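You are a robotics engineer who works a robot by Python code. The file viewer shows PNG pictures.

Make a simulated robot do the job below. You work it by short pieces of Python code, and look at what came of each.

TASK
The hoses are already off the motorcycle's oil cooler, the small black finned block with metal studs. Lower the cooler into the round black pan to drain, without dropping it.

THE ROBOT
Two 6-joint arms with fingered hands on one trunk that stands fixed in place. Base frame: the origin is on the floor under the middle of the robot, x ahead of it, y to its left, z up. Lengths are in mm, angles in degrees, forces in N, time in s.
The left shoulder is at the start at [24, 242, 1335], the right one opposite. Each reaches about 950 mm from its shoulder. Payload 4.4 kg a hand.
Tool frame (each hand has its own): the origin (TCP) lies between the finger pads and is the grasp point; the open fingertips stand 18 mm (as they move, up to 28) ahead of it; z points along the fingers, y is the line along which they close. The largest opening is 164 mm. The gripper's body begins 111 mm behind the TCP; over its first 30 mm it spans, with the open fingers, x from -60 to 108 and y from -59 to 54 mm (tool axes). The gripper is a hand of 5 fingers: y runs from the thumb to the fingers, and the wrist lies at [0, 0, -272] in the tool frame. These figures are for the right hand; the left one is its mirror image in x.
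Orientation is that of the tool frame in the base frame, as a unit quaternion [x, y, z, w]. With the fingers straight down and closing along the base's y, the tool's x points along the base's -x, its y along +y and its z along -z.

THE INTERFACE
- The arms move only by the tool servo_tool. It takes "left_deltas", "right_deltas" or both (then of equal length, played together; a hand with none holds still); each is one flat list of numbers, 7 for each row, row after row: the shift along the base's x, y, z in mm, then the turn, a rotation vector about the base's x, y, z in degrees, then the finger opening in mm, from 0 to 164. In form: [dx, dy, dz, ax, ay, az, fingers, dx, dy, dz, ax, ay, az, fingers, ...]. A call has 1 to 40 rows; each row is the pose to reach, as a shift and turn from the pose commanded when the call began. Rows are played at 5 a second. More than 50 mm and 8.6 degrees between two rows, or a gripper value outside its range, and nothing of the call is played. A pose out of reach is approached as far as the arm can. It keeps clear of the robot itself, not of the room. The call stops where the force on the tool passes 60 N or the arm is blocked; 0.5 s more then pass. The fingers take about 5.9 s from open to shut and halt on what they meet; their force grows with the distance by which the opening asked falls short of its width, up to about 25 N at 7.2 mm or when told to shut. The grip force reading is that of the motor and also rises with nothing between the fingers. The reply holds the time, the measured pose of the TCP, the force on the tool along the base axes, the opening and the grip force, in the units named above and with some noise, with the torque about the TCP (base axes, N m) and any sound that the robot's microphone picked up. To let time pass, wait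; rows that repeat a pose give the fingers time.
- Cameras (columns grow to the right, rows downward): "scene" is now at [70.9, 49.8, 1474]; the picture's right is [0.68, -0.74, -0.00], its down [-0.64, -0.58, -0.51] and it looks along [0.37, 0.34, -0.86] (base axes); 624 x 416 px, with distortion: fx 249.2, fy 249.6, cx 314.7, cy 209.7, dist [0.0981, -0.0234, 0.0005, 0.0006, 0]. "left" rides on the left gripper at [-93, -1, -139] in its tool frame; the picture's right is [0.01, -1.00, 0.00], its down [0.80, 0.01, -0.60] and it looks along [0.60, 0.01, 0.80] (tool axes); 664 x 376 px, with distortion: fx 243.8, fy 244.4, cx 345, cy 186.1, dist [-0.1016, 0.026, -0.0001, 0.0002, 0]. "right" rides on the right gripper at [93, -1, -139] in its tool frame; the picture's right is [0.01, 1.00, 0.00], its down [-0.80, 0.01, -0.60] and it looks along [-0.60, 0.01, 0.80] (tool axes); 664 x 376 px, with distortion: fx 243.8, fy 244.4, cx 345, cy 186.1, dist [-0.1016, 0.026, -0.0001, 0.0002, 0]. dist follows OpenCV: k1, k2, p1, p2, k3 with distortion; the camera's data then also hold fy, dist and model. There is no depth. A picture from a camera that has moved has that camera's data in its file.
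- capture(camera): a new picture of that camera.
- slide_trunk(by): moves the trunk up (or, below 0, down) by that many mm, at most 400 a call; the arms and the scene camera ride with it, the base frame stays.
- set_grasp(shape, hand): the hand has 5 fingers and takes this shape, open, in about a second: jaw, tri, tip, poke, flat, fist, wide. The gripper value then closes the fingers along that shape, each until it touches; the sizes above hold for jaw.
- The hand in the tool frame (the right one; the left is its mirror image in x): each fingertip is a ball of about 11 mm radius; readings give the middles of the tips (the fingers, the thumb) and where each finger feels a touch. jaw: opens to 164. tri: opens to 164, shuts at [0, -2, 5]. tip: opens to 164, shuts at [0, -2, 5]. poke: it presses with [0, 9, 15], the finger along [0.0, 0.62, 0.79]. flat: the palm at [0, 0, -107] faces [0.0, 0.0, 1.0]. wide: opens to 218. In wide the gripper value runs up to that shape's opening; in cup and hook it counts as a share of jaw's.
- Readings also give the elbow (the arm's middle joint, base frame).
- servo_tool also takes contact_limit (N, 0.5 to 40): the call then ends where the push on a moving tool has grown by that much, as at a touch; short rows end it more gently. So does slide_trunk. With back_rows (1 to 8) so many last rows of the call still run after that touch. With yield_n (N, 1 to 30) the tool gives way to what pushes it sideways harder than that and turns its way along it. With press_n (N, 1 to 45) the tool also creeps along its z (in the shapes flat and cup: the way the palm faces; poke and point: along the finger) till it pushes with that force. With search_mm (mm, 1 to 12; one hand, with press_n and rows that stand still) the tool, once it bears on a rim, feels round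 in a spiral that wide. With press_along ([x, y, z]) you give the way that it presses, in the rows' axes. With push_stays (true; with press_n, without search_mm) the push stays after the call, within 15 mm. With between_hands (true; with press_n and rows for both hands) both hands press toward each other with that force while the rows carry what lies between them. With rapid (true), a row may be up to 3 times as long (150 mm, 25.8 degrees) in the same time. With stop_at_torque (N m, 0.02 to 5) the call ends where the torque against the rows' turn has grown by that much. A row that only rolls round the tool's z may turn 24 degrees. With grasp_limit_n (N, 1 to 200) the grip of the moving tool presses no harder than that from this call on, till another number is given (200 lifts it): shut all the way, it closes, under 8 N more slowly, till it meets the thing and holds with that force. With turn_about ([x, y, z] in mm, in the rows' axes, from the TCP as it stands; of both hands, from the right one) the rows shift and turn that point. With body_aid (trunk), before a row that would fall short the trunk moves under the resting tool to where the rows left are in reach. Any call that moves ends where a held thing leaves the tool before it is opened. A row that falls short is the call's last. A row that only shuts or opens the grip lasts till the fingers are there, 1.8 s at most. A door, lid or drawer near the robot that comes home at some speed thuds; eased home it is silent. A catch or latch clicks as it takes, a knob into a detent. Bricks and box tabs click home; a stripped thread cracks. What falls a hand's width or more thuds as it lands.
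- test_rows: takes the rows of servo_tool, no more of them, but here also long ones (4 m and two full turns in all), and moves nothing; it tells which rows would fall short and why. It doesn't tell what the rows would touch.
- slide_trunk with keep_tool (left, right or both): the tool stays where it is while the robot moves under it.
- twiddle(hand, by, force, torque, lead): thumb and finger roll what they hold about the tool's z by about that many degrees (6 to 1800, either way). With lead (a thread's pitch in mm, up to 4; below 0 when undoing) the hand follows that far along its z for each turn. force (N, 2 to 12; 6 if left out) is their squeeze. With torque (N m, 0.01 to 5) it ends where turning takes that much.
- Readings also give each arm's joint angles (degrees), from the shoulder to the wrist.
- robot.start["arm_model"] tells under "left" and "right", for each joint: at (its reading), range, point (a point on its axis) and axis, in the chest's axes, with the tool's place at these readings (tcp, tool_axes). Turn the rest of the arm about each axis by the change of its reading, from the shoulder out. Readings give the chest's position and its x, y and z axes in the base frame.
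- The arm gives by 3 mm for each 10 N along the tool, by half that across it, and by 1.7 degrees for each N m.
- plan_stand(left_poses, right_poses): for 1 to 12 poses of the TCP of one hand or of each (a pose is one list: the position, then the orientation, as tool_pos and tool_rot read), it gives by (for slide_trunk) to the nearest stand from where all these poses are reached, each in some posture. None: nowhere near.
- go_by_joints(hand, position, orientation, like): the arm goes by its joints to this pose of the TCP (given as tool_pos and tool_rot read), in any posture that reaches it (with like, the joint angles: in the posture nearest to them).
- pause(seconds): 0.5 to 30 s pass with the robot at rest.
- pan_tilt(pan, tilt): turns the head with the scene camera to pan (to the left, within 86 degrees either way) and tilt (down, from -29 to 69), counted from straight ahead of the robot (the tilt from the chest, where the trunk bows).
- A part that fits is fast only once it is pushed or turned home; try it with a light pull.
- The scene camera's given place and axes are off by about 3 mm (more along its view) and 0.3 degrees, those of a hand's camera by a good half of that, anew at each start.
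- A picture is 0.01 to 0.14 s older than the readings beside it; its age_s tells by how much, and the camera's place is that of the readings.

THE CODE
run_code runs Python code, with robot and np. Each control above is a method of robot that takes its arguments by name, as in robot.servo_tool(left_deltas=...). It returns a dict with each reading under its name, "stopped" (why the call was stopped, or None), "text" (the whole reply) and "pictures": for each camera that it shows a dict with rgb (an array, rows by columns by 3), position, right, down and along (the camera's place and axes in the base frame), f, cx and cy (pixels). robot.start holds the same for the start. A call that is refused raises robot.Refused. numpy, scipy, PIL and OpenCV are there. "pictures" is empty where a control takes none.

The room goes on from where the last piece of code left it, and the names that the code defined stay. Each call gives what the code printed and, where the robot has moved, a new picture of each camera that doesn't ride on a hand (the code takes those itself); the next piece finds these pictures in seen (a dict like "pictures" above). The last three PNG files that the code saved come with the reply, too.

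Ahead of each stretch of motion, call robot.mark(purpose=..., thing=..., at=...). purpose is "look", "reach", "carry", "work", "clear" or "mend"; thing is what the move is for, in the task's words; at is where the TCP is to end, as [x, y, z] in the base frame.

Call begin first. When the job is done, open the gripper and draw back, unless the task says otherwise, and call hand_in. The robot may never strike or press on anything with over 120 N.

Request:
begin()

```text
The code runs in /workdir/runs/start0.
t: 0.0
left_tool_pos: [405.4, 567.4, 1030.4]
left_tool_rot: [0.0, 1.0, 0.0, -0.002]
left_contact_force: [0.2, -0.4, 0.1]
left_wrist_torque: [0.0, 0.02, 0.01]
left_width: 163.9
left_grasp_force: 0.1
left_shape: jaw
left_fingertips: [[-44.0, 93.5, 5.6], [-14.4, 93.2, 6.1], [14.4, 93.6, 5.8], [42.9, 92.5, 6.1], [0.0, -97.3, 2.3]]
left_joint angles: [6.3, 79.1, 0.0, 97.6, -100.0, 96.9, -80.6]
left_elbow: [72.0, 587.6, 1271.2]
right_tool_pos: [662.2, -241.0, 960.1]
right_tool_rot: [0.0, 1.0, 0.0, -0.002]
right_contact_force: [0.2, 1.4, -0.6]
right_wrist_torque: [0.02, -0.01, -0.02]
right_width: 164.0
right_grasp_force: 0.1
right_shape: jaw
right_fingertips: [[42.5, 92.4, 6.8], [13.5, 93.0, 7.0], [-13.5, 93.7, 7.0], [-42.8, 93.0, 7.2], [0.2, -96.2, 4.2]]
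right_joint angles: [53.1, 14.5, 0.0, 57.8, 16.5, -108.9, -82.1]
right_elbow: [337.1, -279.5, 1157.1]
trunk travel left (down, up): [-587.0, 155.0]
chest position: [8.9, 3.4, 1334.2]
chest axes: [[0.9999, 0.0, -0.0118], [0.0, 1.0, -0.0028], [0.0118, 0.0028, 0.9999]]
head pan, tilt: [42.6, 59.2]
at 0 s; pictures: scene
```

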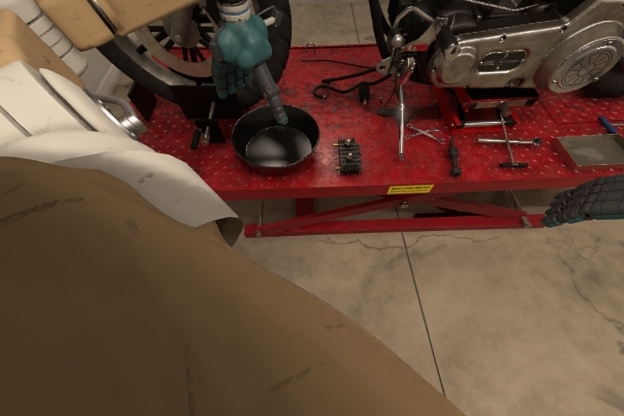

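```python
from PIL import Image
import cv2
print(robot.start.keys())
print(robot.start['arm_model'])
P={}
for c in ['scene','left','right']:
    r=robot.capture(camera=c)
    p=r['pictures'][c]; P[c]=p
    print(c,{k:v for k,v in p.items() if k!='rgb'})
    im=Image.fromarray(p['rgb']); im.resize((im.width*2,im.height*2),Image.LANCZOS).save(c+'0.png')
```

```text
dict_keys(['stopped', 'text', 't', 'left_tool_pos', 'left_tool_rot', 'left_contact_force', 'left_wrist_torque', 'left_width', 'left_grasp_force', 'left_shape', 'left_fingertips', 'left_joint angles', 'left_elbow', 'right_tool_pos', 'right_tool_rot', 'right_contact_force', 'right_wrist_torque', 'right_width', 'right_grasp_force', 'right_shape', 'right_fingertips', 'right_joint angles', 'right_elbow', 'trunk travel left (down, up)', 'chest position', 'chest axes', 'head pan, tilt', 'pictures', 'arm_model'])
{'left': {'at': [6.32, 79.15, 0.0, 97.61, -99.96, 96.93, -80.63], 'range': [[-66.0, 170.0], [-23.0, 147.0], [0.0, 0.0], [2.0, 144.0], [-164.0, 164.0], [-115.0, 115.0], [-172.0, 172.0]], 'point': [[11.7, 166.7, 1.6], [14.0, 238.7, 1.9], [19.6, 342.8, -17.5], [63.3, 584.8, -59.2], [171.1, 597.7, -50.3], [388.1, 561.7, -20.5], [388.9, 561.8, -75.4]], 'axis': [[0.0019, -0.9545, -0.2981], [0.9933, -0.0328, 0.1112], [0.0, 0.0, 0.0], [0.1032, -0.1872, -0.9769], [-0.9775, 0.1625, -0.1344], [0.1632, 0.9866, 0.0054], [-0.0146, -0.003, 0.9999]], 'slides': [False, False, False, False, False, False, False], 'tcp': [392.0, 562.5, -292.4], 'tool_axes': [[-0.9999, 0.0005, -0.0146], [0.0004, 1.0, 0.003], [0.0146, 0.003, -0.9999]]}, 'right': {'at': [53.1, 14.45, 0.0, 57.8, 16.47, -108.89, -82.13], 'range': [[-66.0, 170.0], [-23.0, 147.0], [0.0, 0.0], [2.0, 144.0], [-164.0, 164.0], [-115.0, 115.0], [-172.0, 172.0]], 'point': [[11.7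, -174.1, 0.6], [28.6, -243.6, 8.7], [113.8, -257.4, -53.1], [330.7, -282.3, -173.6], [439.2, -276.1, -165.9], [646.0, -247.5, -90.5], [646.9, -247.3, -145.5]], 'axis': [[-0.0018, -0.9562, 0.2929], [-0.5957, -0.2342, -0.7683], [0.0, 0.0, 0.0], [0.0366, -0.9635, 0.2654], [0.9316, 0.1289, 0.3398], [0.1376, -0.9905, -0.0013], [0.0167, 0.0037, -0.9999]], 'slides': [False, False, False, False, False, False, False], 'tcp': [650.5, -246.5, -362.5], 'tool_axes': [[-0.9999, -0.0006, -0.0167], [-0.0007, 1.0, 0.0037], [0.0167, 0.0037, -0.9999]]}}
scene {'position': array([  70.9,   49.8, 1474. ]), 'right': array([ 0.6768, -0.7361, -0.0022]), 'down': array([-0.6357, -0.583 , -0.5059]), 'along': array([ 0.3712,  0.3438, -0.8626]), 'f': 249.2, 'cx': 314.7, 'cy': 209.7, 'fy': 249.6, 'dist': array([ 0.0981, -0.0234,  0.0005,  0.0006,  0.    ]), 'model': 'radial', 'age_s': 0.106}
left {'position': array([ 498.2,  567.2, 1170.3]), 'right': array([-0.013 , -0.9999,  0.0031]), 'down': array([-0.7993,  0.0123,  0.6009]), 'along': array([-0.6009,  0.0052, -0.7993]), 'f': 243.8, 'cx': 345.0, 'cy': 186.1, 'fy': 244.4, 'dist': array([-1.016e-01,  2.600e-02, -1.000e-04,  2.000e-04,  0.000e+00]), 'model': 'radial', 'age_s': 0.133}
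right {'position': array([ 569.1, -242.2, 1097.9]), 'right': array([-1.350e-02,  9.999e-01, -9.000e-04]), 'down': array([0.8003, 0.0113, 0.5995]), 'along': array([ 0.5995,  0.0074, -0.8004]), 'f': 243.8, 'cx': 345.0, 'cy': 186.1, 'fy': 244.4, 'dist': array([-1.016e-01,  2.600e-02, -1.000e-04,  2.000e-04,  0.000e+00]), 'model': 'radial', 'age_s': 0.119}
at 0 s; pictures: scene0.png, left0.png, right0.png
```

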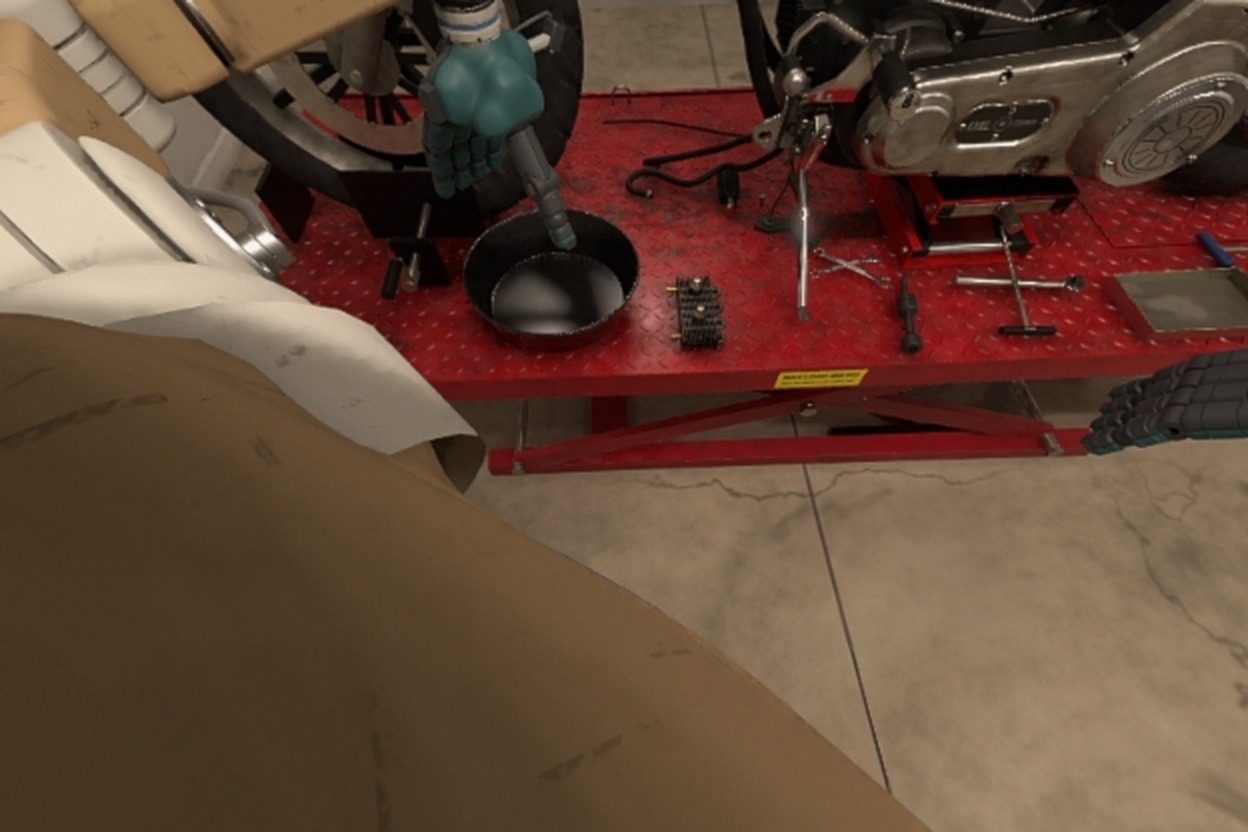

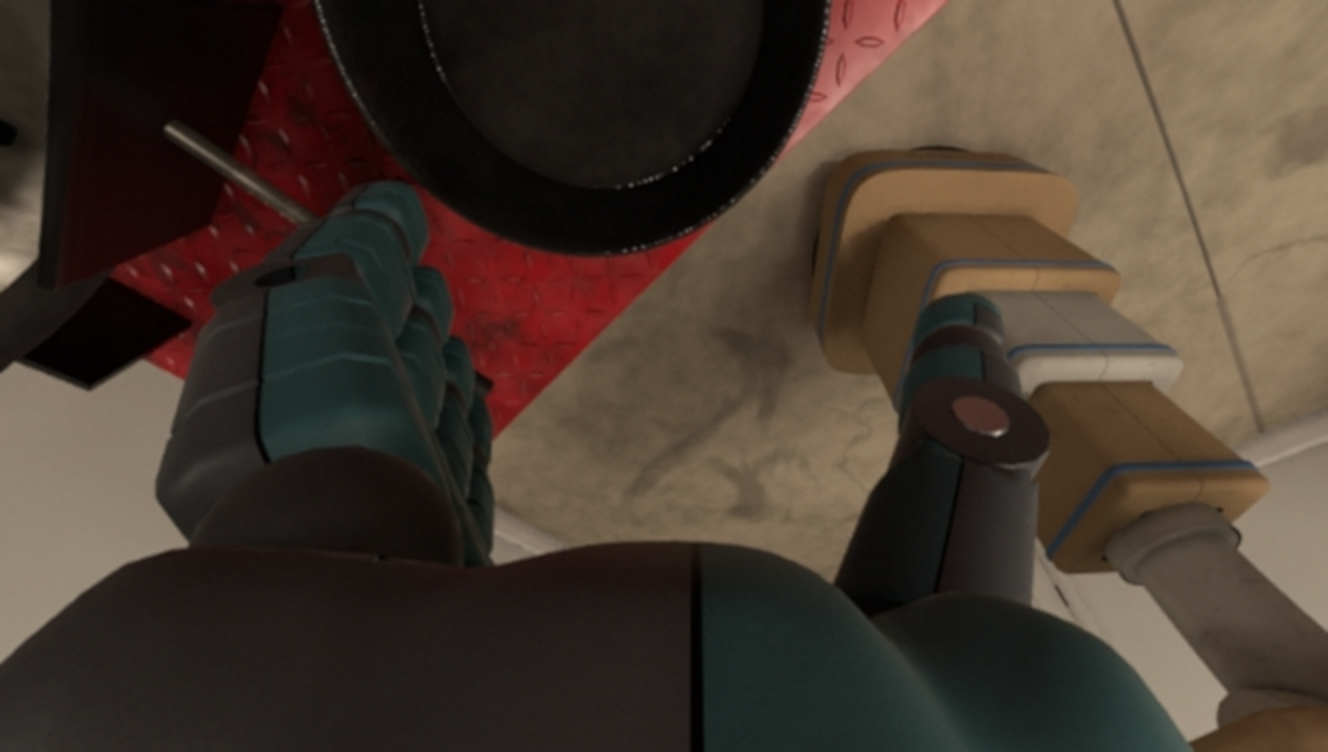

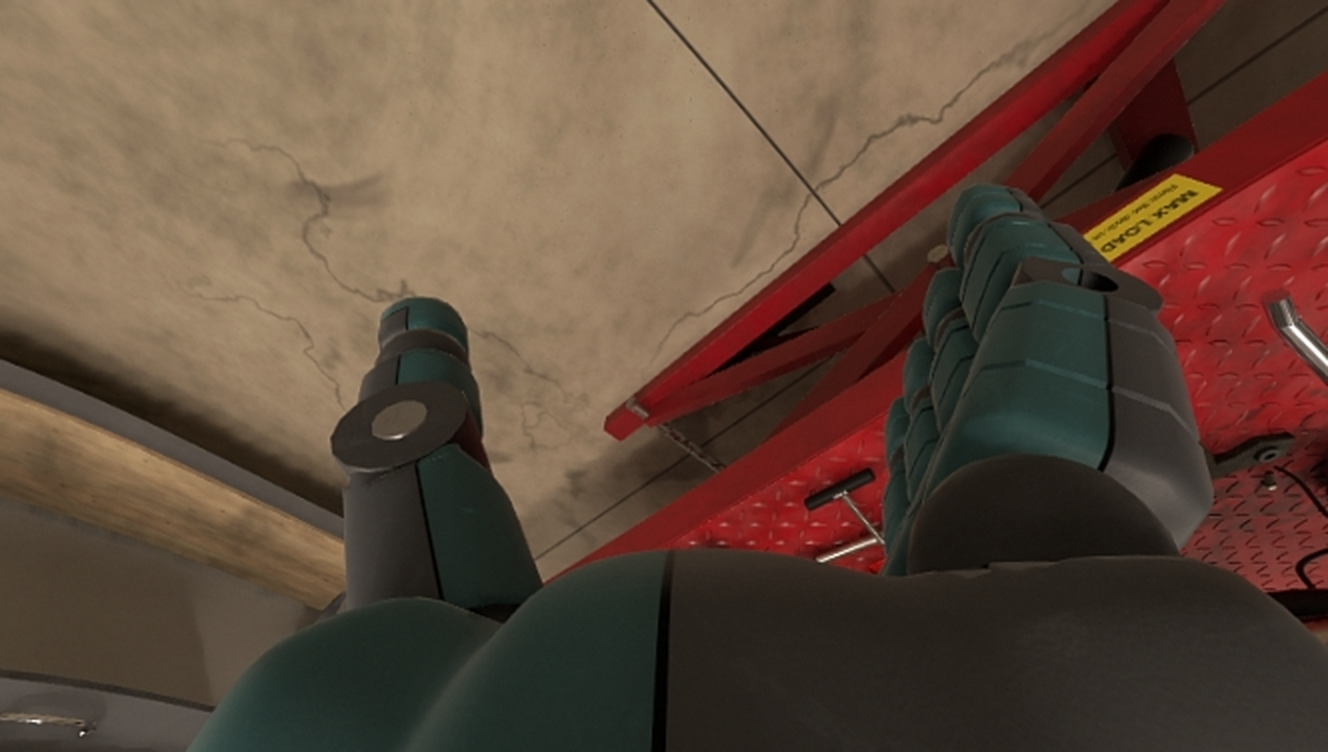

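```python
def avg(cam,n=8):
    ps=[robot.capture(camera=cam)['pictures'][cam] for i in range(n)]
    p=dict(ps[-1]); p['rgb']=np.mean([q['rgb'].astype(float) for q in ps],0)
    return p
def K(p): return np.array([[p['f'],0,p['cx']],[0,p['fy'],p['cy']],[0,0,1.]])
def Rm(p): return np.array([p['right'],p['down'],p['along']])
def ray(p,uv):
    xy=cv2.undistortPointsIter(np.array(uv,float).reshape(-1,1,2),K(p),np.array(p['dist']),None,None,(3,100,1e-9)).reshape(-1,2)
    d=np.c_[xy,np.ones(len(xy))]@Rm(p)
    return d/np.linalg.norm(d,axis=1)[:,None]
def onz(p,uv,z):
    d=ray(p,uv); return p['position']+d*((z-p['position'][2])/d[:,2])[:,None]
def proj(p,X):
    X=(np.array(X,float).reshape(-1,3)-p['position'])@Rm(p).T
    return cv2.projectPoints(X,np.zeros(3),np.zeros(3),K(p),np.array(p['dist']))[0].reshape(-1,2)
def tri(obs):
    A=np.zeros((3,3));b=np.zeros(3)
    for p,uv in obs:
        d=ray(p,uv)[0];M=np.eye(3)-np.outer(d,d);A+=M;b+=M@p['position']
    X=np.linalg.solve(A,b)
    return X,[ (proj(p,X)[0]-uv).round(1) for p,uv in obs]
from PIL import ImageDraw
def crop(p,box,s,name,gamma=1.0,grid=10,pts=None):
    a=(np.clip(p['rgb']/255.,0,1)**gamma*255).astype(np.uint8)
    im=Image.fromarray(a).crop(box); im=im.resize((im.width*s,im.height*s),Image.BICUBIC)
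    d=ImageDraw.Draw(im)
    for x in range((box[0]//grid+1)*grid,box[2],grid):
        X=(x-box[0]+.5)*s; d.line([X,0,X,8],fill='yellow'); d.text((X+2,8),str(x),fill='yellow')
    for y in range((box[1]//grid+1)*grid,box[3],grid):
        Y=(y-box[1]+.5)*s; d.line([0,Y,8,Y],fill='yellow'); d.text((10,Y-5),str(y),fill='yellow')
    if pts is not None:
        for u,v in pts:
            X=(u-box[0]+.5)*s;Y=(v-box[1]+.5)*s; d.ellipse([X-1.5,Y-1.5,X+1.5,Y+1.5],fill='lime')
    im.save(name)
S=avg('scene');L=avg('left');Rr=avg('right')
crop(S,(320,125,380,185),16,'a.png',0.6)
crop(S,(170,70,340,210),7,'b.png',0.6)
crop(L,(0,0,500,250),3,'c.png',0.6,grid=20)
```

```text
at 0 s; pictures: a.png, b.png, c.png
```

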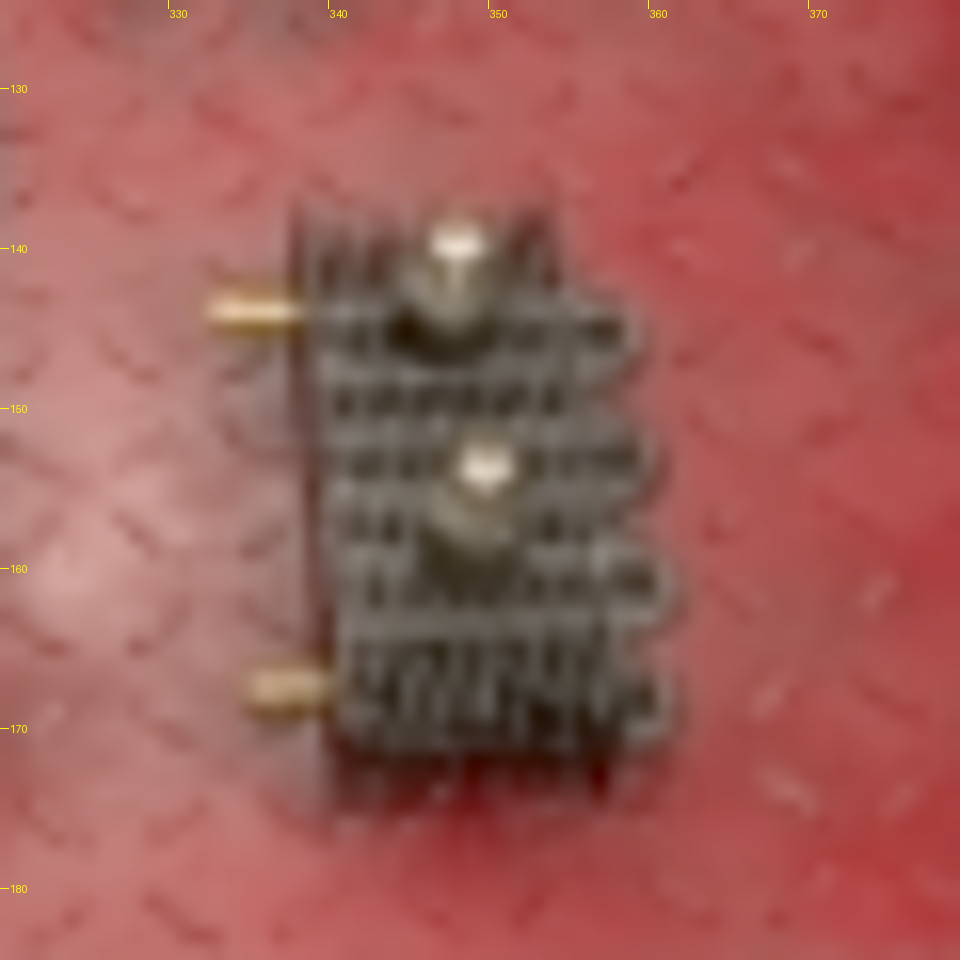

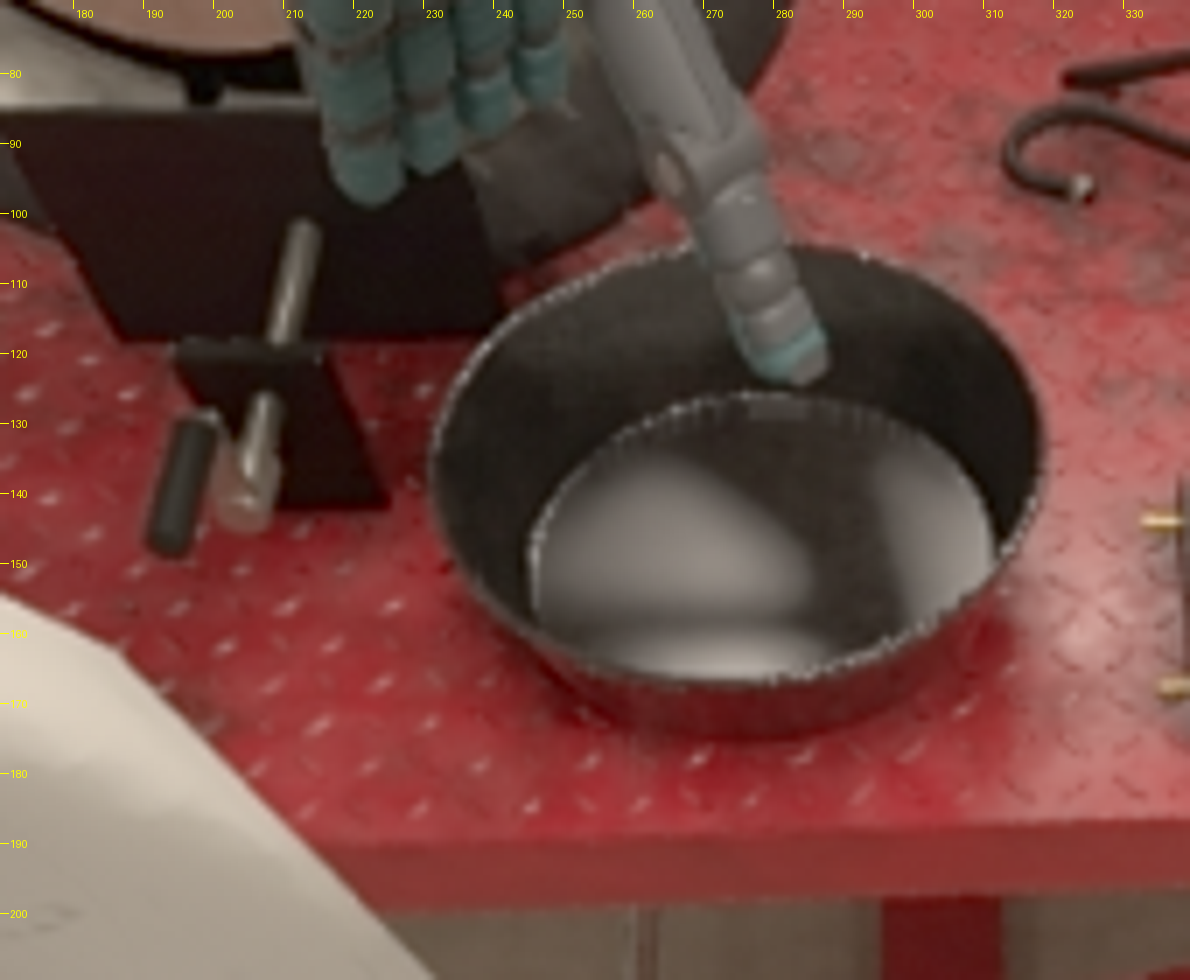

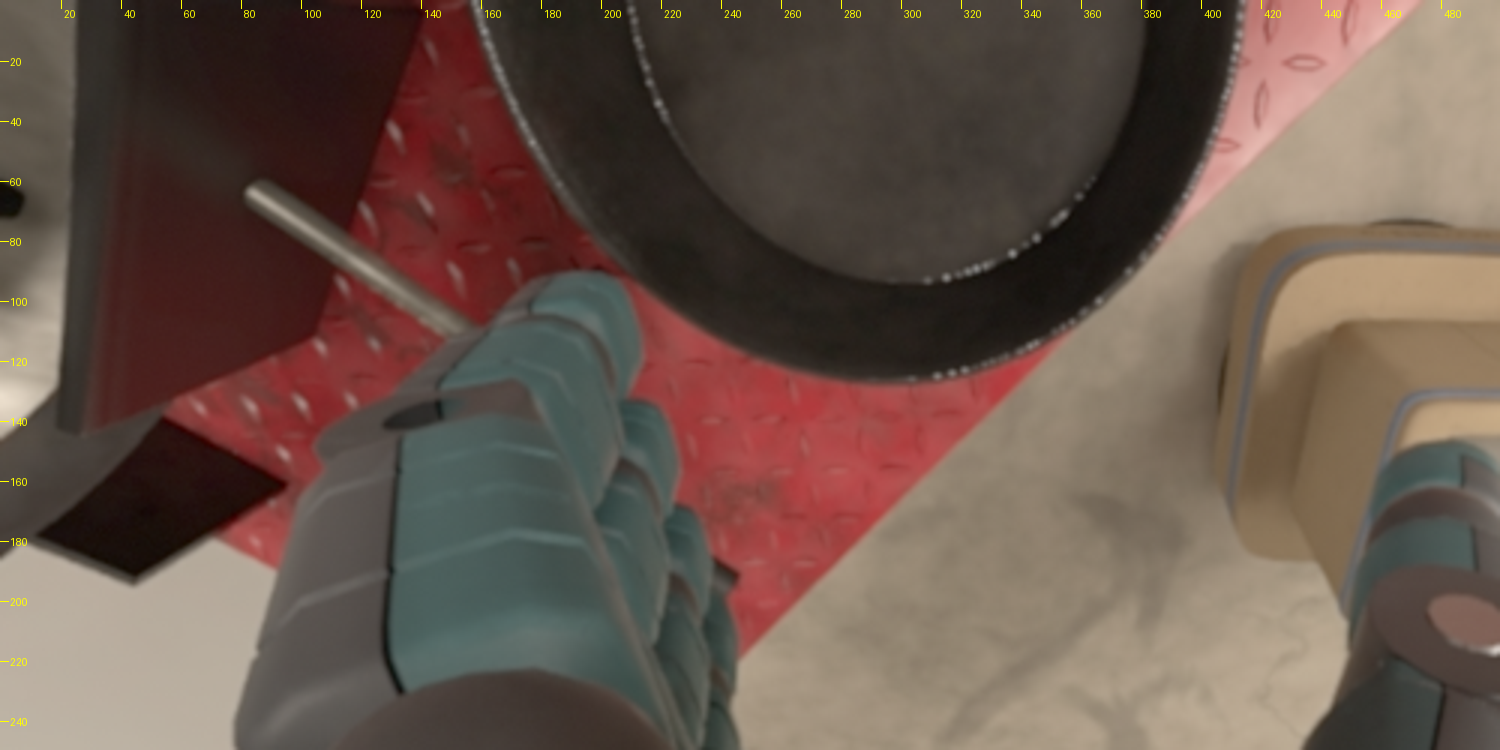

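```python
from scipy.optimize import least_squares
def b2(pts,box,s): return np.array(pts,float)/s-0.5+np.array(box[:2])
rimS=b2([(432,460),(450,400),(510,322),(590,278),(680,250),(865,257),(960,300),(1025,370),(1043,440),(1030,510),(980,590),(900,642),(800,676),(720,684),(620,670),(520,630),(455,560)],(170,70),7)
rimL=b2([(475,5),(505,90),(535,150),(580,220),(690,320),(780,364),(890,383),(960,373),(1030,347),(1100,300),(1165,230),(1215,130),(1240,20)],(0,0),3)
flS=b2([(532,570),(545,515),(580,465),(625,430),(680,408),(750,394),(850,406),(930,445),(980,500),(995,550)],(170,70),7)
flL=b2([(632,5),(645,65),(664,115),(720,200),(800,260),(900,284),(975,270),(1035,238),(1080,195),(1130,100),(1145,20)],(0,0),3)
def fitc(obs,x0):
    def f(x): return np.concatenate([np.linalg.norm(onz(p,uv,x[2])[:,:2]-x[:2],axis=1)-x[3] for p,uv in obs])
    r=least_squares(f,x0); return r.x.round(1),np.abs(r.fun).max()
print(fitc([(S,rimS),(L,rimL)],[450,600,800,130]))
print(fitc([(S,flS),(L,flL)],[450,600,700,110]))
eS=b2([(310,843),(700,832),(1180,817)],(170,70),7); eS=np.r_[eS,[[500,180]]]
eL=b2([(745,655),(900,505),(1050,358),(1200,205),(1415,5)],(0,0),3)
for z in [650,675,700,725,750]:
    a=onz(S,eS,z)[:,:2];b=onz(L,eL,z)[:,:2]
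    d=b[-1]-b[0];d/=np.linalg.norm(d);n=np.array([-d[1],d[0]])
    print(z,d,(a@n).round(1),(b@n).round(1))
print(tri([(S,b2([(303,225)],(170,70),7)[0]),(L,b2([(252,189)],(0,0),3)[0])]))
print(tri([(S,b2([(122,340)],(170,70),7)[0]),(L,b2([(315,335)],(0,0),3)[0])]))
crop(S,(290,0,480,200),6,'a.png',0.6)
```

```text
(array([502.5, 644.3, 808.6, 160.3]), np.float64(5.648750315234281))
(array([501.3, 642.5, 733.4, 128.4]), np.float64(3.0510312126363885))
650 [ 0.70639684 -0.70781601] [675.9 675.3 674.3 672.7] [605.4 602.  602.2 606.9 605.4]
675 [ 0.70639684 -0.70781601] [658.  657.4 656.4 654.9] [612.5 609.3 609.5 613.9 612.5]
700 [ 0.70639684 -0.70781601] [640.1 639.5 638.6 637. ] [619.6 616.5 616.7 621.  619.6]
725 [ 0.70639684 -0.70781601] [622.2 621.6 620.7 619.2] [626.8 623.8 624.  628.  626.8]
750 [ 0.70639684 -0.70781601] [604.2 603.7 602.8 601.4] [633.9 631.1 631.3 635.  633.9]
(array([452.54879875, 954.98826114, 803.32065547]), [array([0.9, 0.8]), array([-2.8,  1.2])])
(array([ 356.56797143, 1048.49274239,  727.92122782]), [array([0.7, 0.6]), array([-1.6,  0.8])])
at 0 s; pictures: a.png
```

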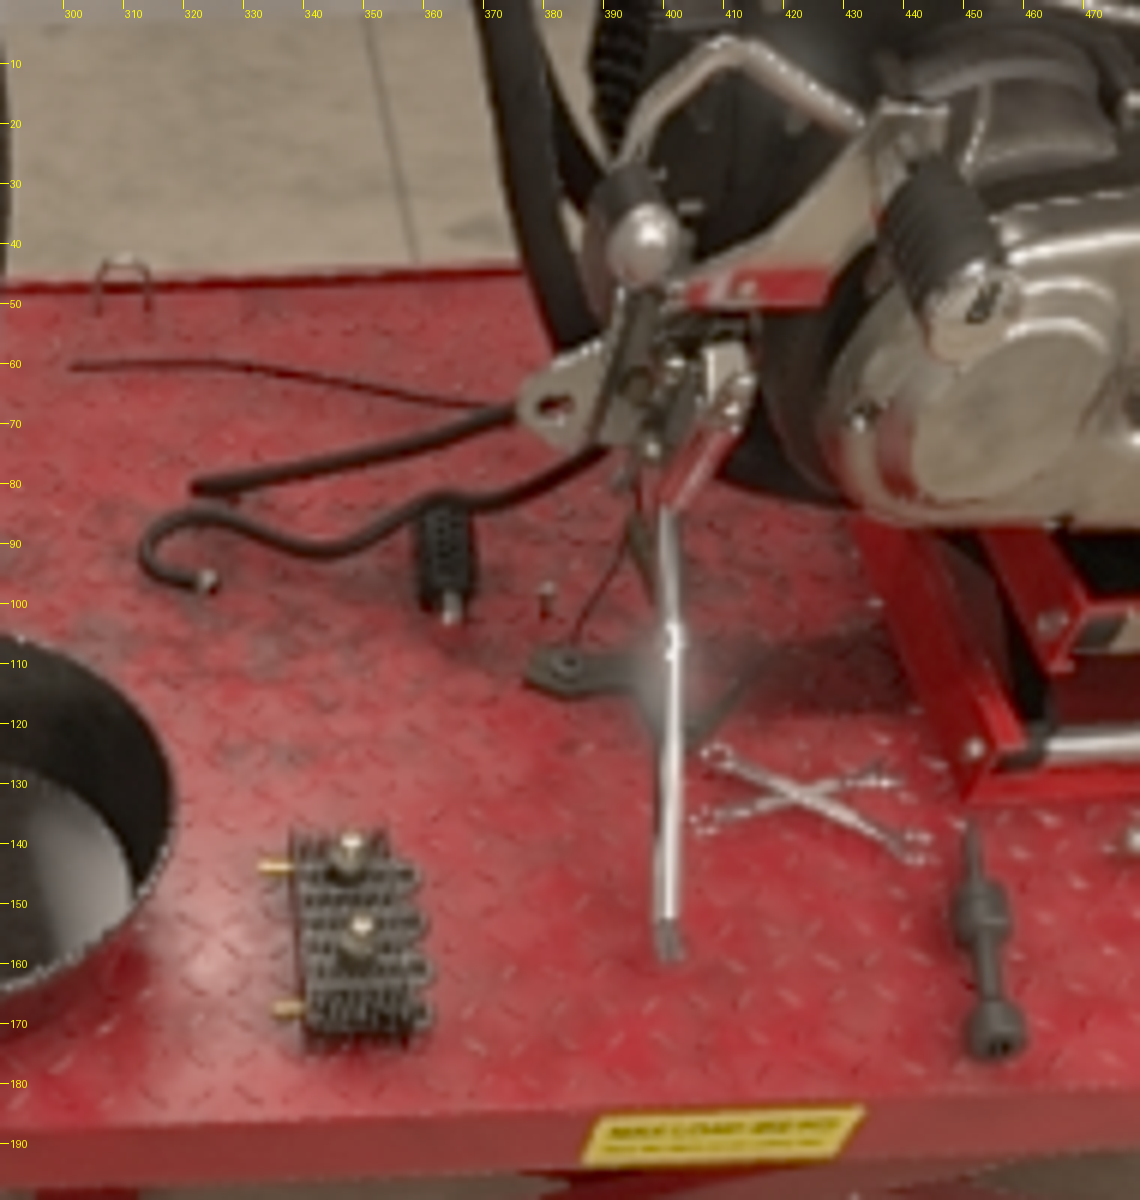

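```python
u=np.array([.7078,.7064,0]); v=np.array([-.7064,.7078,0])  # u: into table, v: to the left along the table
def uvz(X): X=np.atleast_2d(X); return np.c_[X@u,X@v,X[:,2]].round(1)
pts={'nl_bot':(340,175),'nr_bot':(357.5,174.5),'fl_top':(338,137.5),'fr_top':(354,137.5),'nl_top':(340,166),'nr_top':(358,165),'stud1':(332.5,144),'stud2':(335,167.5),'n1':(348,139.7),'n2':(349.8,153.7),'bend':(361.5,161)}
for k,q in pts.items():
    print(k,[uvz(onz(S,q,z))[0].tolist() for z in (724,745,765,785)])
X,e=tri([(S,(400.7,159.5)),(Rr,(637,148))]);print(X,uvz(X),e)
X,e=tri([(S,(389,184)),(Rr,(611,95))]);print('label',X,uvz(X),e)
print(uvz(np.array([502,643,808])))
crop(Rr,(500,50,664,290),5,'a.png',0.7)
```

```text
nl_bot [[672.9, -133.2, 724.0], [656.4, -129.8, 745.0], [640.7, -126.7, 765.0], [625.1, -123.5, 785.0]]
nr_bot [[672.1, -199.2, 724.0], [655.7, -194.1, 745.0], [640.0, -189.2, 765.0], [624.4, -184.2, 785.0]]
fl_top [[868.1, -142.2, 724.0], [846.2, -138.6, 745.0], [825.3, -135.2, 765.0], [804.4, -131.9, 785.0]]
fr_top [[864.6, -208.3, 724.0], [842.8, -202.9, 745.0], [822.0, -197.7, 765.0], [801.2, -192.6, 785.0]]
nl_top [[716.4, -137.1, 724.0], [698.8, -133.6, 745.0], [681.9, -130.4, 765.0], [665.1, -127.1, 785.0]]
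nr_top [[718.0, -206.9, 724.0], [700.3, -201.5, 745.0], [683.4, -196.4, 765.0], [666.6, -191.2, 785.0]]
stud1 [[832.8, -116.7, 724.0], [811.9, -113.9, 745.0], [792.0, -111.1, 765.0], [772.0, -108.4, 785.0]]
stud2 [[709.9, -117.2, 724.0], [692.5, -114.3, 745.0], [675.8, -111.6, 765.0], [659.1, -108.9, 785.0]]
n1 [[853.5, -182.3, 724.0], [832.0, -177.6, 745.0], [811.5, -173.1, 765.0], [791.1, -168.7, 785.0]]
n2 [[777.2, -181.6, 724.0], [757.8, -176.9, 745.0], [739.4, -172.4, 765.0], [720.9, -168.0, 785.0]]
bend [[737.3, -222.9, 724.0], [719.1, -217.1, 745.0], [701.7, -211.5, 765.0], [684.3, -206.0, 785.0]]
[731.88701899 239.57789498 774.50551916] [[ 687.3 -347.4  774.5]] [array([-0.4,  1.2]), array([1.2, 2.4])]
label [670.44575008 223.8908208  699.6220822 ] [[ 632.7 -315.1  699.6]] [array([-0.4,  1.6]), array([1.7, 3.1])]
[[809.5 100.5 808. ]]
at 0 s; pictures: a.png
```

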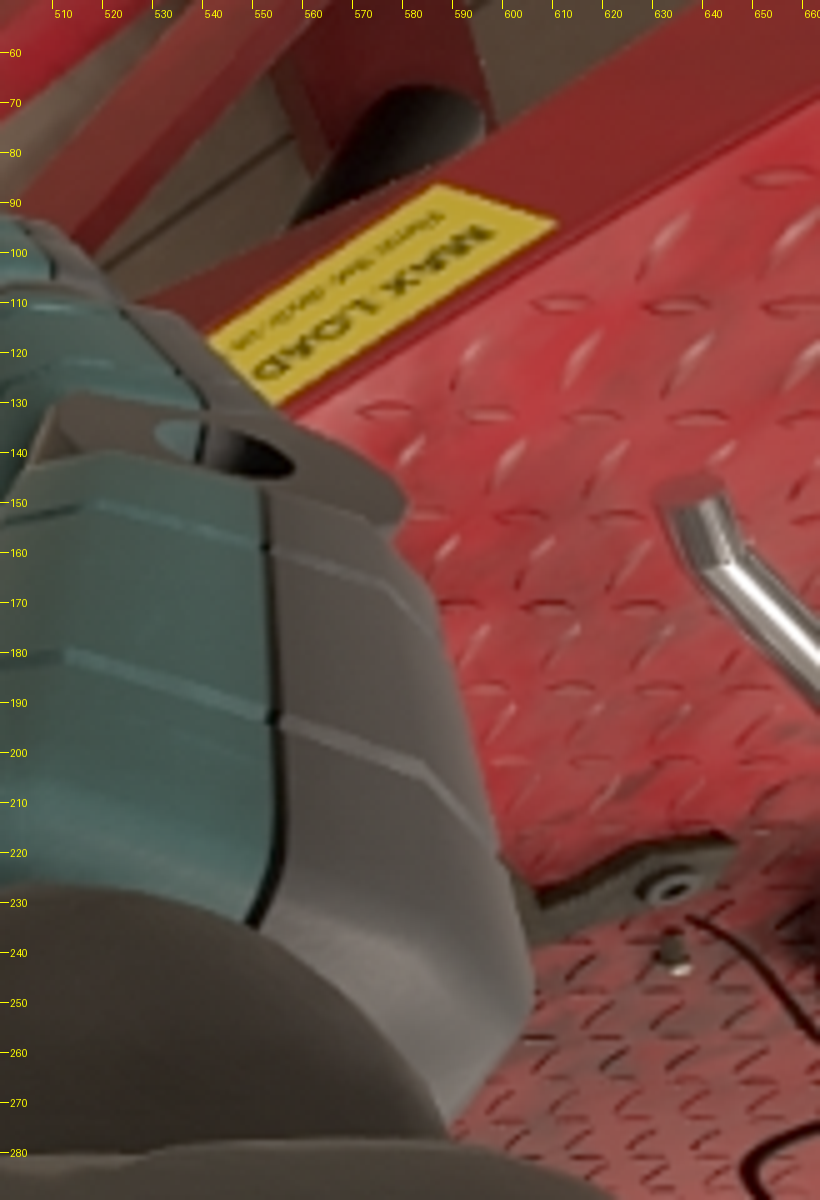

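```python
from scipy.spatial.transform import Rotation as Rot
def W(a,b,z): return a*u+b*v+np.array([0,0,z])
R0=Rot.from_quat(robot.start['left_tool_rot'])
def Q(yaw): return (Rot.from_euler('z',yaw,degrees=True)*Rot.from_quat([0,1,0,0]))
q=Q(43).as_quat().tolist()
g=W(747,-168,748); pl=np.array([502,643,755.])
poses=[list(g)+q,list(g+[0,0,130])+q,list(pl+[0,0,130])+q,list(pl)+q]
print(robot.plan_stand(left_poses=poses)['text'])
p0=np.array(robot.start['left_tool_pos'])
d=W(747,-168,1030)-p0
print(robot.test_rows(left_deltas=list(d)+[0,0,43,130])['text'])
for k,pp in {'shift peg':(397,40),'bracket':(377,66),'footpeg':(450,50)}.items():
    print(k,[uvz(onz(S,pp,z))[0].tolist() for z in (900,1000,1100,1200)])
pp=np.concatenate([proj(S,[W(747,-168,z) for z in range(750,1330,20)]),proj(S,[W(747,-275,z) for z in range(750,1100,20)]),proj(S,[W(860,-168,z) for z in range(880,1200,20)])])
crop(S,(150,0,500,220),4,'a.png',0.7,grid=20,pts=pp)
```

```text
by: None
left hand would fall short: row 1 (row 1: joint 5 at its end (1 is at the shoulder); short by 171.0 mm and 26.0 degrees; another posture of the arm reaches the last pose; with body_aid the robot looks for a place from which the rows are in reach)
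left fingertips at the last pose, as now bent (base frame): [[612.0, 505.0, 1026.0], [591.0, 486.0, 1026.0], [571.0, 467.0, 1026.0], [550.0, 447.0, 1026.0], [710.0, 337.0, 1029.0]]
shift peg [[1218.2, -399.8, 900.0], [1020.8, -332.8, 1000.0], [823.5, -265.7, 1100.0], [626.1, -198.6, 1200.0]]
bracket [[1049.8, -292.2, 900.0], [881.8, -243.9, 1000.0], [713.8, -195.6, 1100.0], [545.7, -147.3, 1200.0]]
footpeg [[1126.2, -588.5, 900.0], [944.9, -488.6, 1000.0], [763.5, -388.6, 1100.0], [582.2, -288.7, 1200.0]]
at 0 s; pictures: scene, a.png
```

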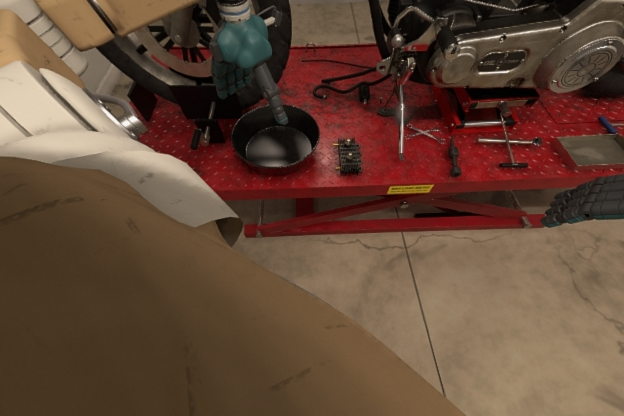

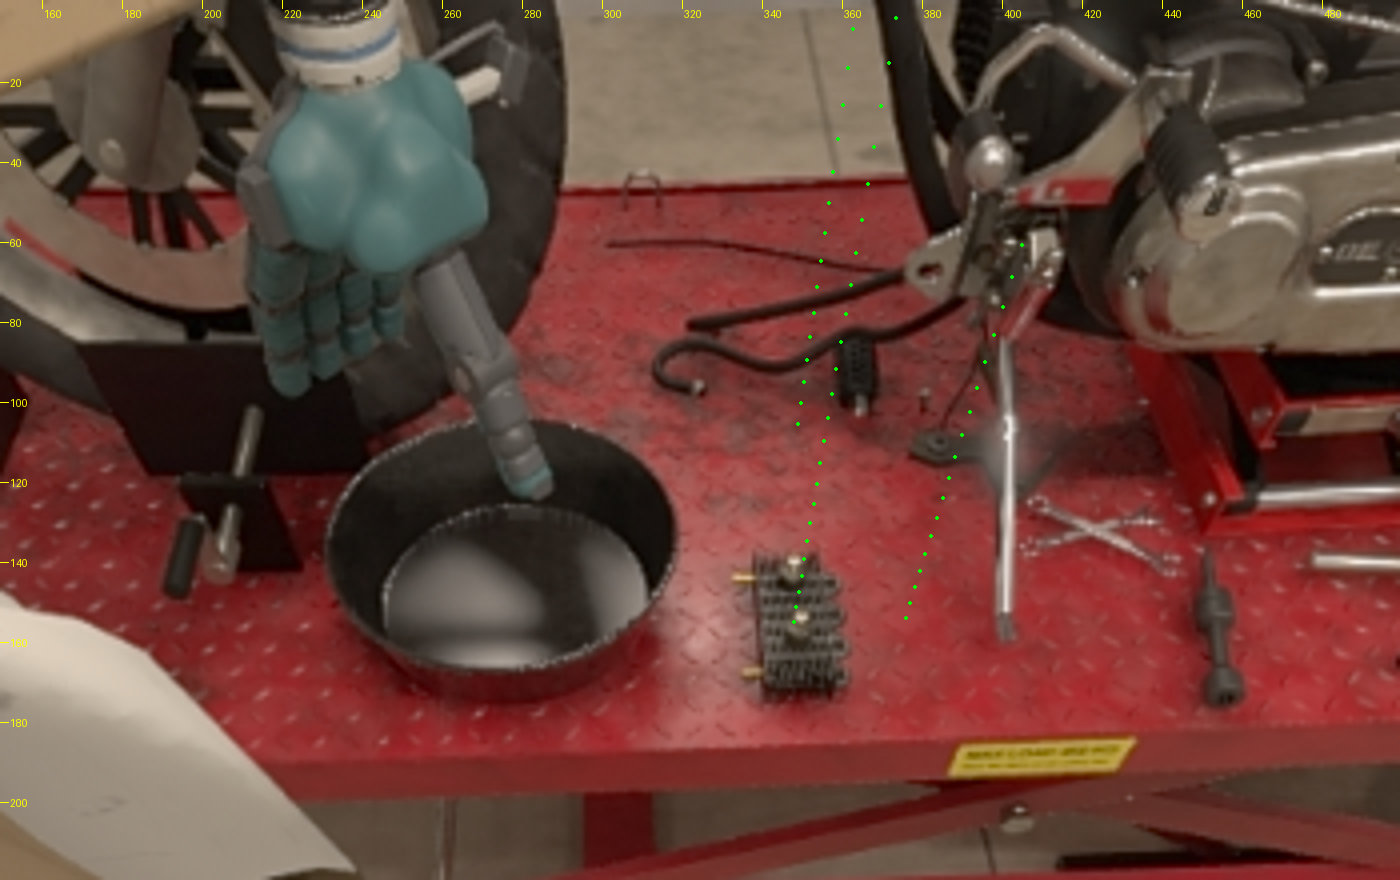

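```python
am=robot.start['arm_model']['left']
C0=np.array(robot.start['chest position']); CA=np.array(robot.start['chest axes'])
q0=np.array(am['at']); rng=np.array(am['range']); PT=np.array(am['point']); AX=np.array(am['axis'])
act=[0,1,3,4,5,6]
def fk(q,dz=0,full=False):
    Rt=np.eye(3); t=np.zeros(3); js=[]
    for i in range(7):
        js.append(Rt@PT[i]+t)
        if i==2: continue
        Ri=Rot.from_rotvec(AX[i]*np.radians(q[i]-q0[i])).as_matrix()
        t=t+Rt@(PT[i]-Ri@PT[i]); Rt=Rt@Ri
    p=Rt@np.array(am['tcp'])+t; Rr_=Rt@np.array(am['tool_axes']).T
    c=C0+[0,0,dz]
    if full: return np.array(js)@CA+c
    return CA.T@p+c, CA.T@Rr_
print(fk(q0),fk(q0,full=True).round())
def ik(p,R,dz,qi):
    def f(x):
        q=np.zeros(7);q[act]=x;pp,RR=fk(q,dz)
        return np.r_[pp-p,Rot.from_matrix(RR@R.T).as_rotvec()*300]
    r=least_squares(f,np.clip(qi[act],rng[act,0]+.01,rng[act,1]-.01),bounds=(rng[act,0],rng[act,1]),max_nfev=80)
    q=np.zeros(7);q[act]=r.x
    return q,np.linalg.norm(r.fun)
rs=np.random.default_rng(0)
def allik(p,R,dz,n=20):
    out=[]
    for k in range(n):
        qi=q0 if k==0 else rs.uniform(rng[:,0],rng[:,1])
        q,e=ik(p,R,dz,qi)
        if e<1 and not any(np.abs(q-o).max()<2 for o in out): out.append(q)
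    return out
for dz in (0,-150,-300,-400,-500):
    for nm,p in (('g',g),('pl',pl)):
        print(dz,nm,[(q.round().tolist(),fk(q,dz,True)[3].round().tolist()) for q in allik(p,Q(43).as_matrix(),dz,10)], ik(p,Q(43).as_matrix(),dz,q0)[1].round())
```

```text
(array([ 397.41048,  565.08128, 1035.62864]), array([[-9.9997229e-01,  4.3536000e-04,  2.7997200e-03],
       [ 4.5912000e-04,  1.0000084e+00,  2.0028000e-04],
       [-2.8011200e-03,  1.9498000e-04, -9.9998069e-01]])) [[  21.  170. 1335.]
 [  23.  242. 1335.]
 [  28.  346. 1316.]
 [  71.  588. 1273.]
 [ 179.  601. 1280.]
 [ 397.  565. 1308.]
 [ 397.  565. 1253.]]
0 g [] 22.0
0 pl [] 7.0
-150 g [([50.0, 28.0, 0.0, 42.0, -156.0, 95.0, -53.0], [323.0, 360.0, 1020.0]), ([50.0, 28.0, 0.0, 42.0, 24.0, -95.0, 127.0], [323.0, 360.0, 1020.0])] 0.0
-150 pl [([31.0, 53.0, 0.0, 52.0, -134.0, 94.0, -68.0], [204.0, 506.0, 1026.0]), ([31.0, 53.0, 0.0, 51.0, 46.0, -94.0, 112.0], [204.0, 506.0, 1026.0])] 0.0
-300 g [([56.0, 33.0, 0.0, 55.0, -152.0, 113.0, -50.0], [338.0, 380.0, 916.0]), ([56.0, 33.0, 0.0, 55.0, 28.0, -113.0, 130.0], [338.0, 380.0, 916.0])] 0.0
-300 pl [([36.0, 62.0, 0.0, 61.0, -127.0, 109.0, -63.0], [206.0, 534.0, 937.0]), ([36.0, 62.0, 0.0, 61.0, 53.0, -109.0, 117.0], [206.0, 534.0, 937.0])] 0.0
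-400 g [] 25.0
-400 pl [] 17.0
-500 g [] 24.0
-500 pl [] 56.0
at 0 s; pictures: none, as the robot has not moved
```

```python
for dz in (-100,-120,-140):
    way=[(p0+[0,0,dz],0),(g+[0,0,115],43),(g,43),(g+[0,0,125],43),(pl+[0,0,118],43),(pl,43),(pl+[0,0,150],43)]
    q=q0.copy();Qs=[];E=[]
    for (a,ya),(b,yb) in zip(way[:-1],way[1:]):
        for t in np.linspace(0,1,7)[1:]:
            q,e=ik(a+(b-a)*t,Q(ya+(yb-ya)*t).as_matrix(),dz,q);Qs.append(q);E.append(e)
    Qs=np.array(Qs);print(dz,Qs.min(0).round(),Qs.max(0).round(),max(E))
    rows=[]
    for a,ya in way[1:]: rows+=list(a-[0,0,dz]-p0)+[0,0,ya,130]
    print(robot.test_rows(left_deltas=rows)['text'])
```

```text
-100 [  18.   26.    0.   32. -158.   86.  -75.] [  52.   64.    0.   92. -114.  114.  -51.] 8.768249020474943e-12
every row is in reach
left fingertips at the last pose, as now bent (base frame): [[467.0, 740.0, 1001.0], [446.0, 720.0, 1001.0], [425.0, 701.0, 1001.0], [404.0, 681.0, 1001.0], [565.0, 571.0, 1004.0]]
-120 [  18.   27.    0.   37. -157.   90.  -75.] [  53.   65.    0.   92. -114.  115.  -51.] 7.455516348884089e-12
every row is in reach
left fingertips at the last pose, as now bent (base frame): [[467.0, 740.0, 1021.0], [446.0, 720.0, 1021.0], [425.0, 701.0, 1021.0], [404.0, 681.0, 1021.0], [565.0, 571.0, 1024.0]]
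-140 [  18.   27.    0.   41. -156.   93.  -75.] [  54.   65.    0.   92. -113.  115.  -50.] 3.6682487018391883
left hand would fall short: row 1 (row 1: joint 5 at its end (1 is at the shoulder); short by 143.0 mm and 21.0 degrees; another posture of the arm reaches the last pose; with body_aid the robot looks for a place from which the rows are in reach)
left fingertips at the last pose, as now bent (base frame): [[467.0, 740.0, 1041.0], [446.0, 720.0, 1041.0], [425.0, 701.0, 1041.0], [404.0, 681.0, 1041.0], [565.0, 571.0, 1044.0]]
at 0 s; pictures: scene
```

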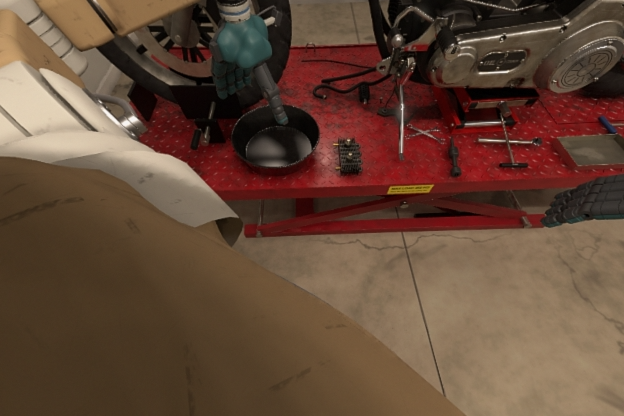

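```python
robot.mark(purpose='reach',thing='oil cooler',at=(p0+[0,0,-100]).tolist())
r=robot.slide_trunk(by=-100); print(r['text'])
S2=avg('scene'); print(S2['position'])
crop(S2,(290,0,480,200),6,'a.png',0.6)
crop(S2,(320,105,390,175),14,'b.png',0.6)
```

```text
t: 1.8
left_tool_pos: [403.9, 566.5, 930.4]
left_tool_rot: [0.0, 1.0, -0.001, -0.002]
left_contact_force: [0.2, 0.3, -0.4]
left_wrist_torque: [0.02, -0.03, 0.01]
left_width: 163.9
left_grasp_force: 0.0
left_shape: jaw
left_fingertips: [[-44.0, 93.5, 5.6], [-14.4, 93.2, 6.1], [14.4, 93.6, 5.8], [42.9, 92.5, 6.1], [0.0, -97.3, 2.3]]
left_joint angles: [5.5, 81.1, 0.0, 98.2, -98.2, 95.1, -80.2]
left_elbow: [74.7, 589.7, 1184.0]
right_tool_pos: [661.5, -241.4, 860.4]
right_tool_rot: [0.0, 1.0, 0.0, -0.002]
right_contact_force: [-0.2, -0.4, 0.1]
right_wrist_torque: [0.0, 0.01, -0.01]
right_width: 164.0
right_grasp_force: 0.1
right_shape: jaw
right_fingertips: [[42.5, 92.4, 6.8], [13.5, 93.0, 7.0], [-13.5, 93.7, 7.0], [-42.8, 93.0, 7.2], [0.2, -96.2, 4.2]]
right_joint angles: [53.2, 14.8, 0.0, 59.5, 16.7, -109.8, -81.8]
right_elbow: [340.3, -282.4, 1054.8]
trunk travel left (down, up): [-487.0, 255.0]
chest position: [13.6, 2.5, 1235.0]
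chest axes: [[0.9996, -0.0001, -0.0288], [0.0, 1.0, -0.0025], [0.0288, 0.0025, 0.9996]]
head pan, tilt: [42.6, 59.2]
[  76.3   49.1 1374.6]
at 2 s; pictures: scene, a.png, b.png
```

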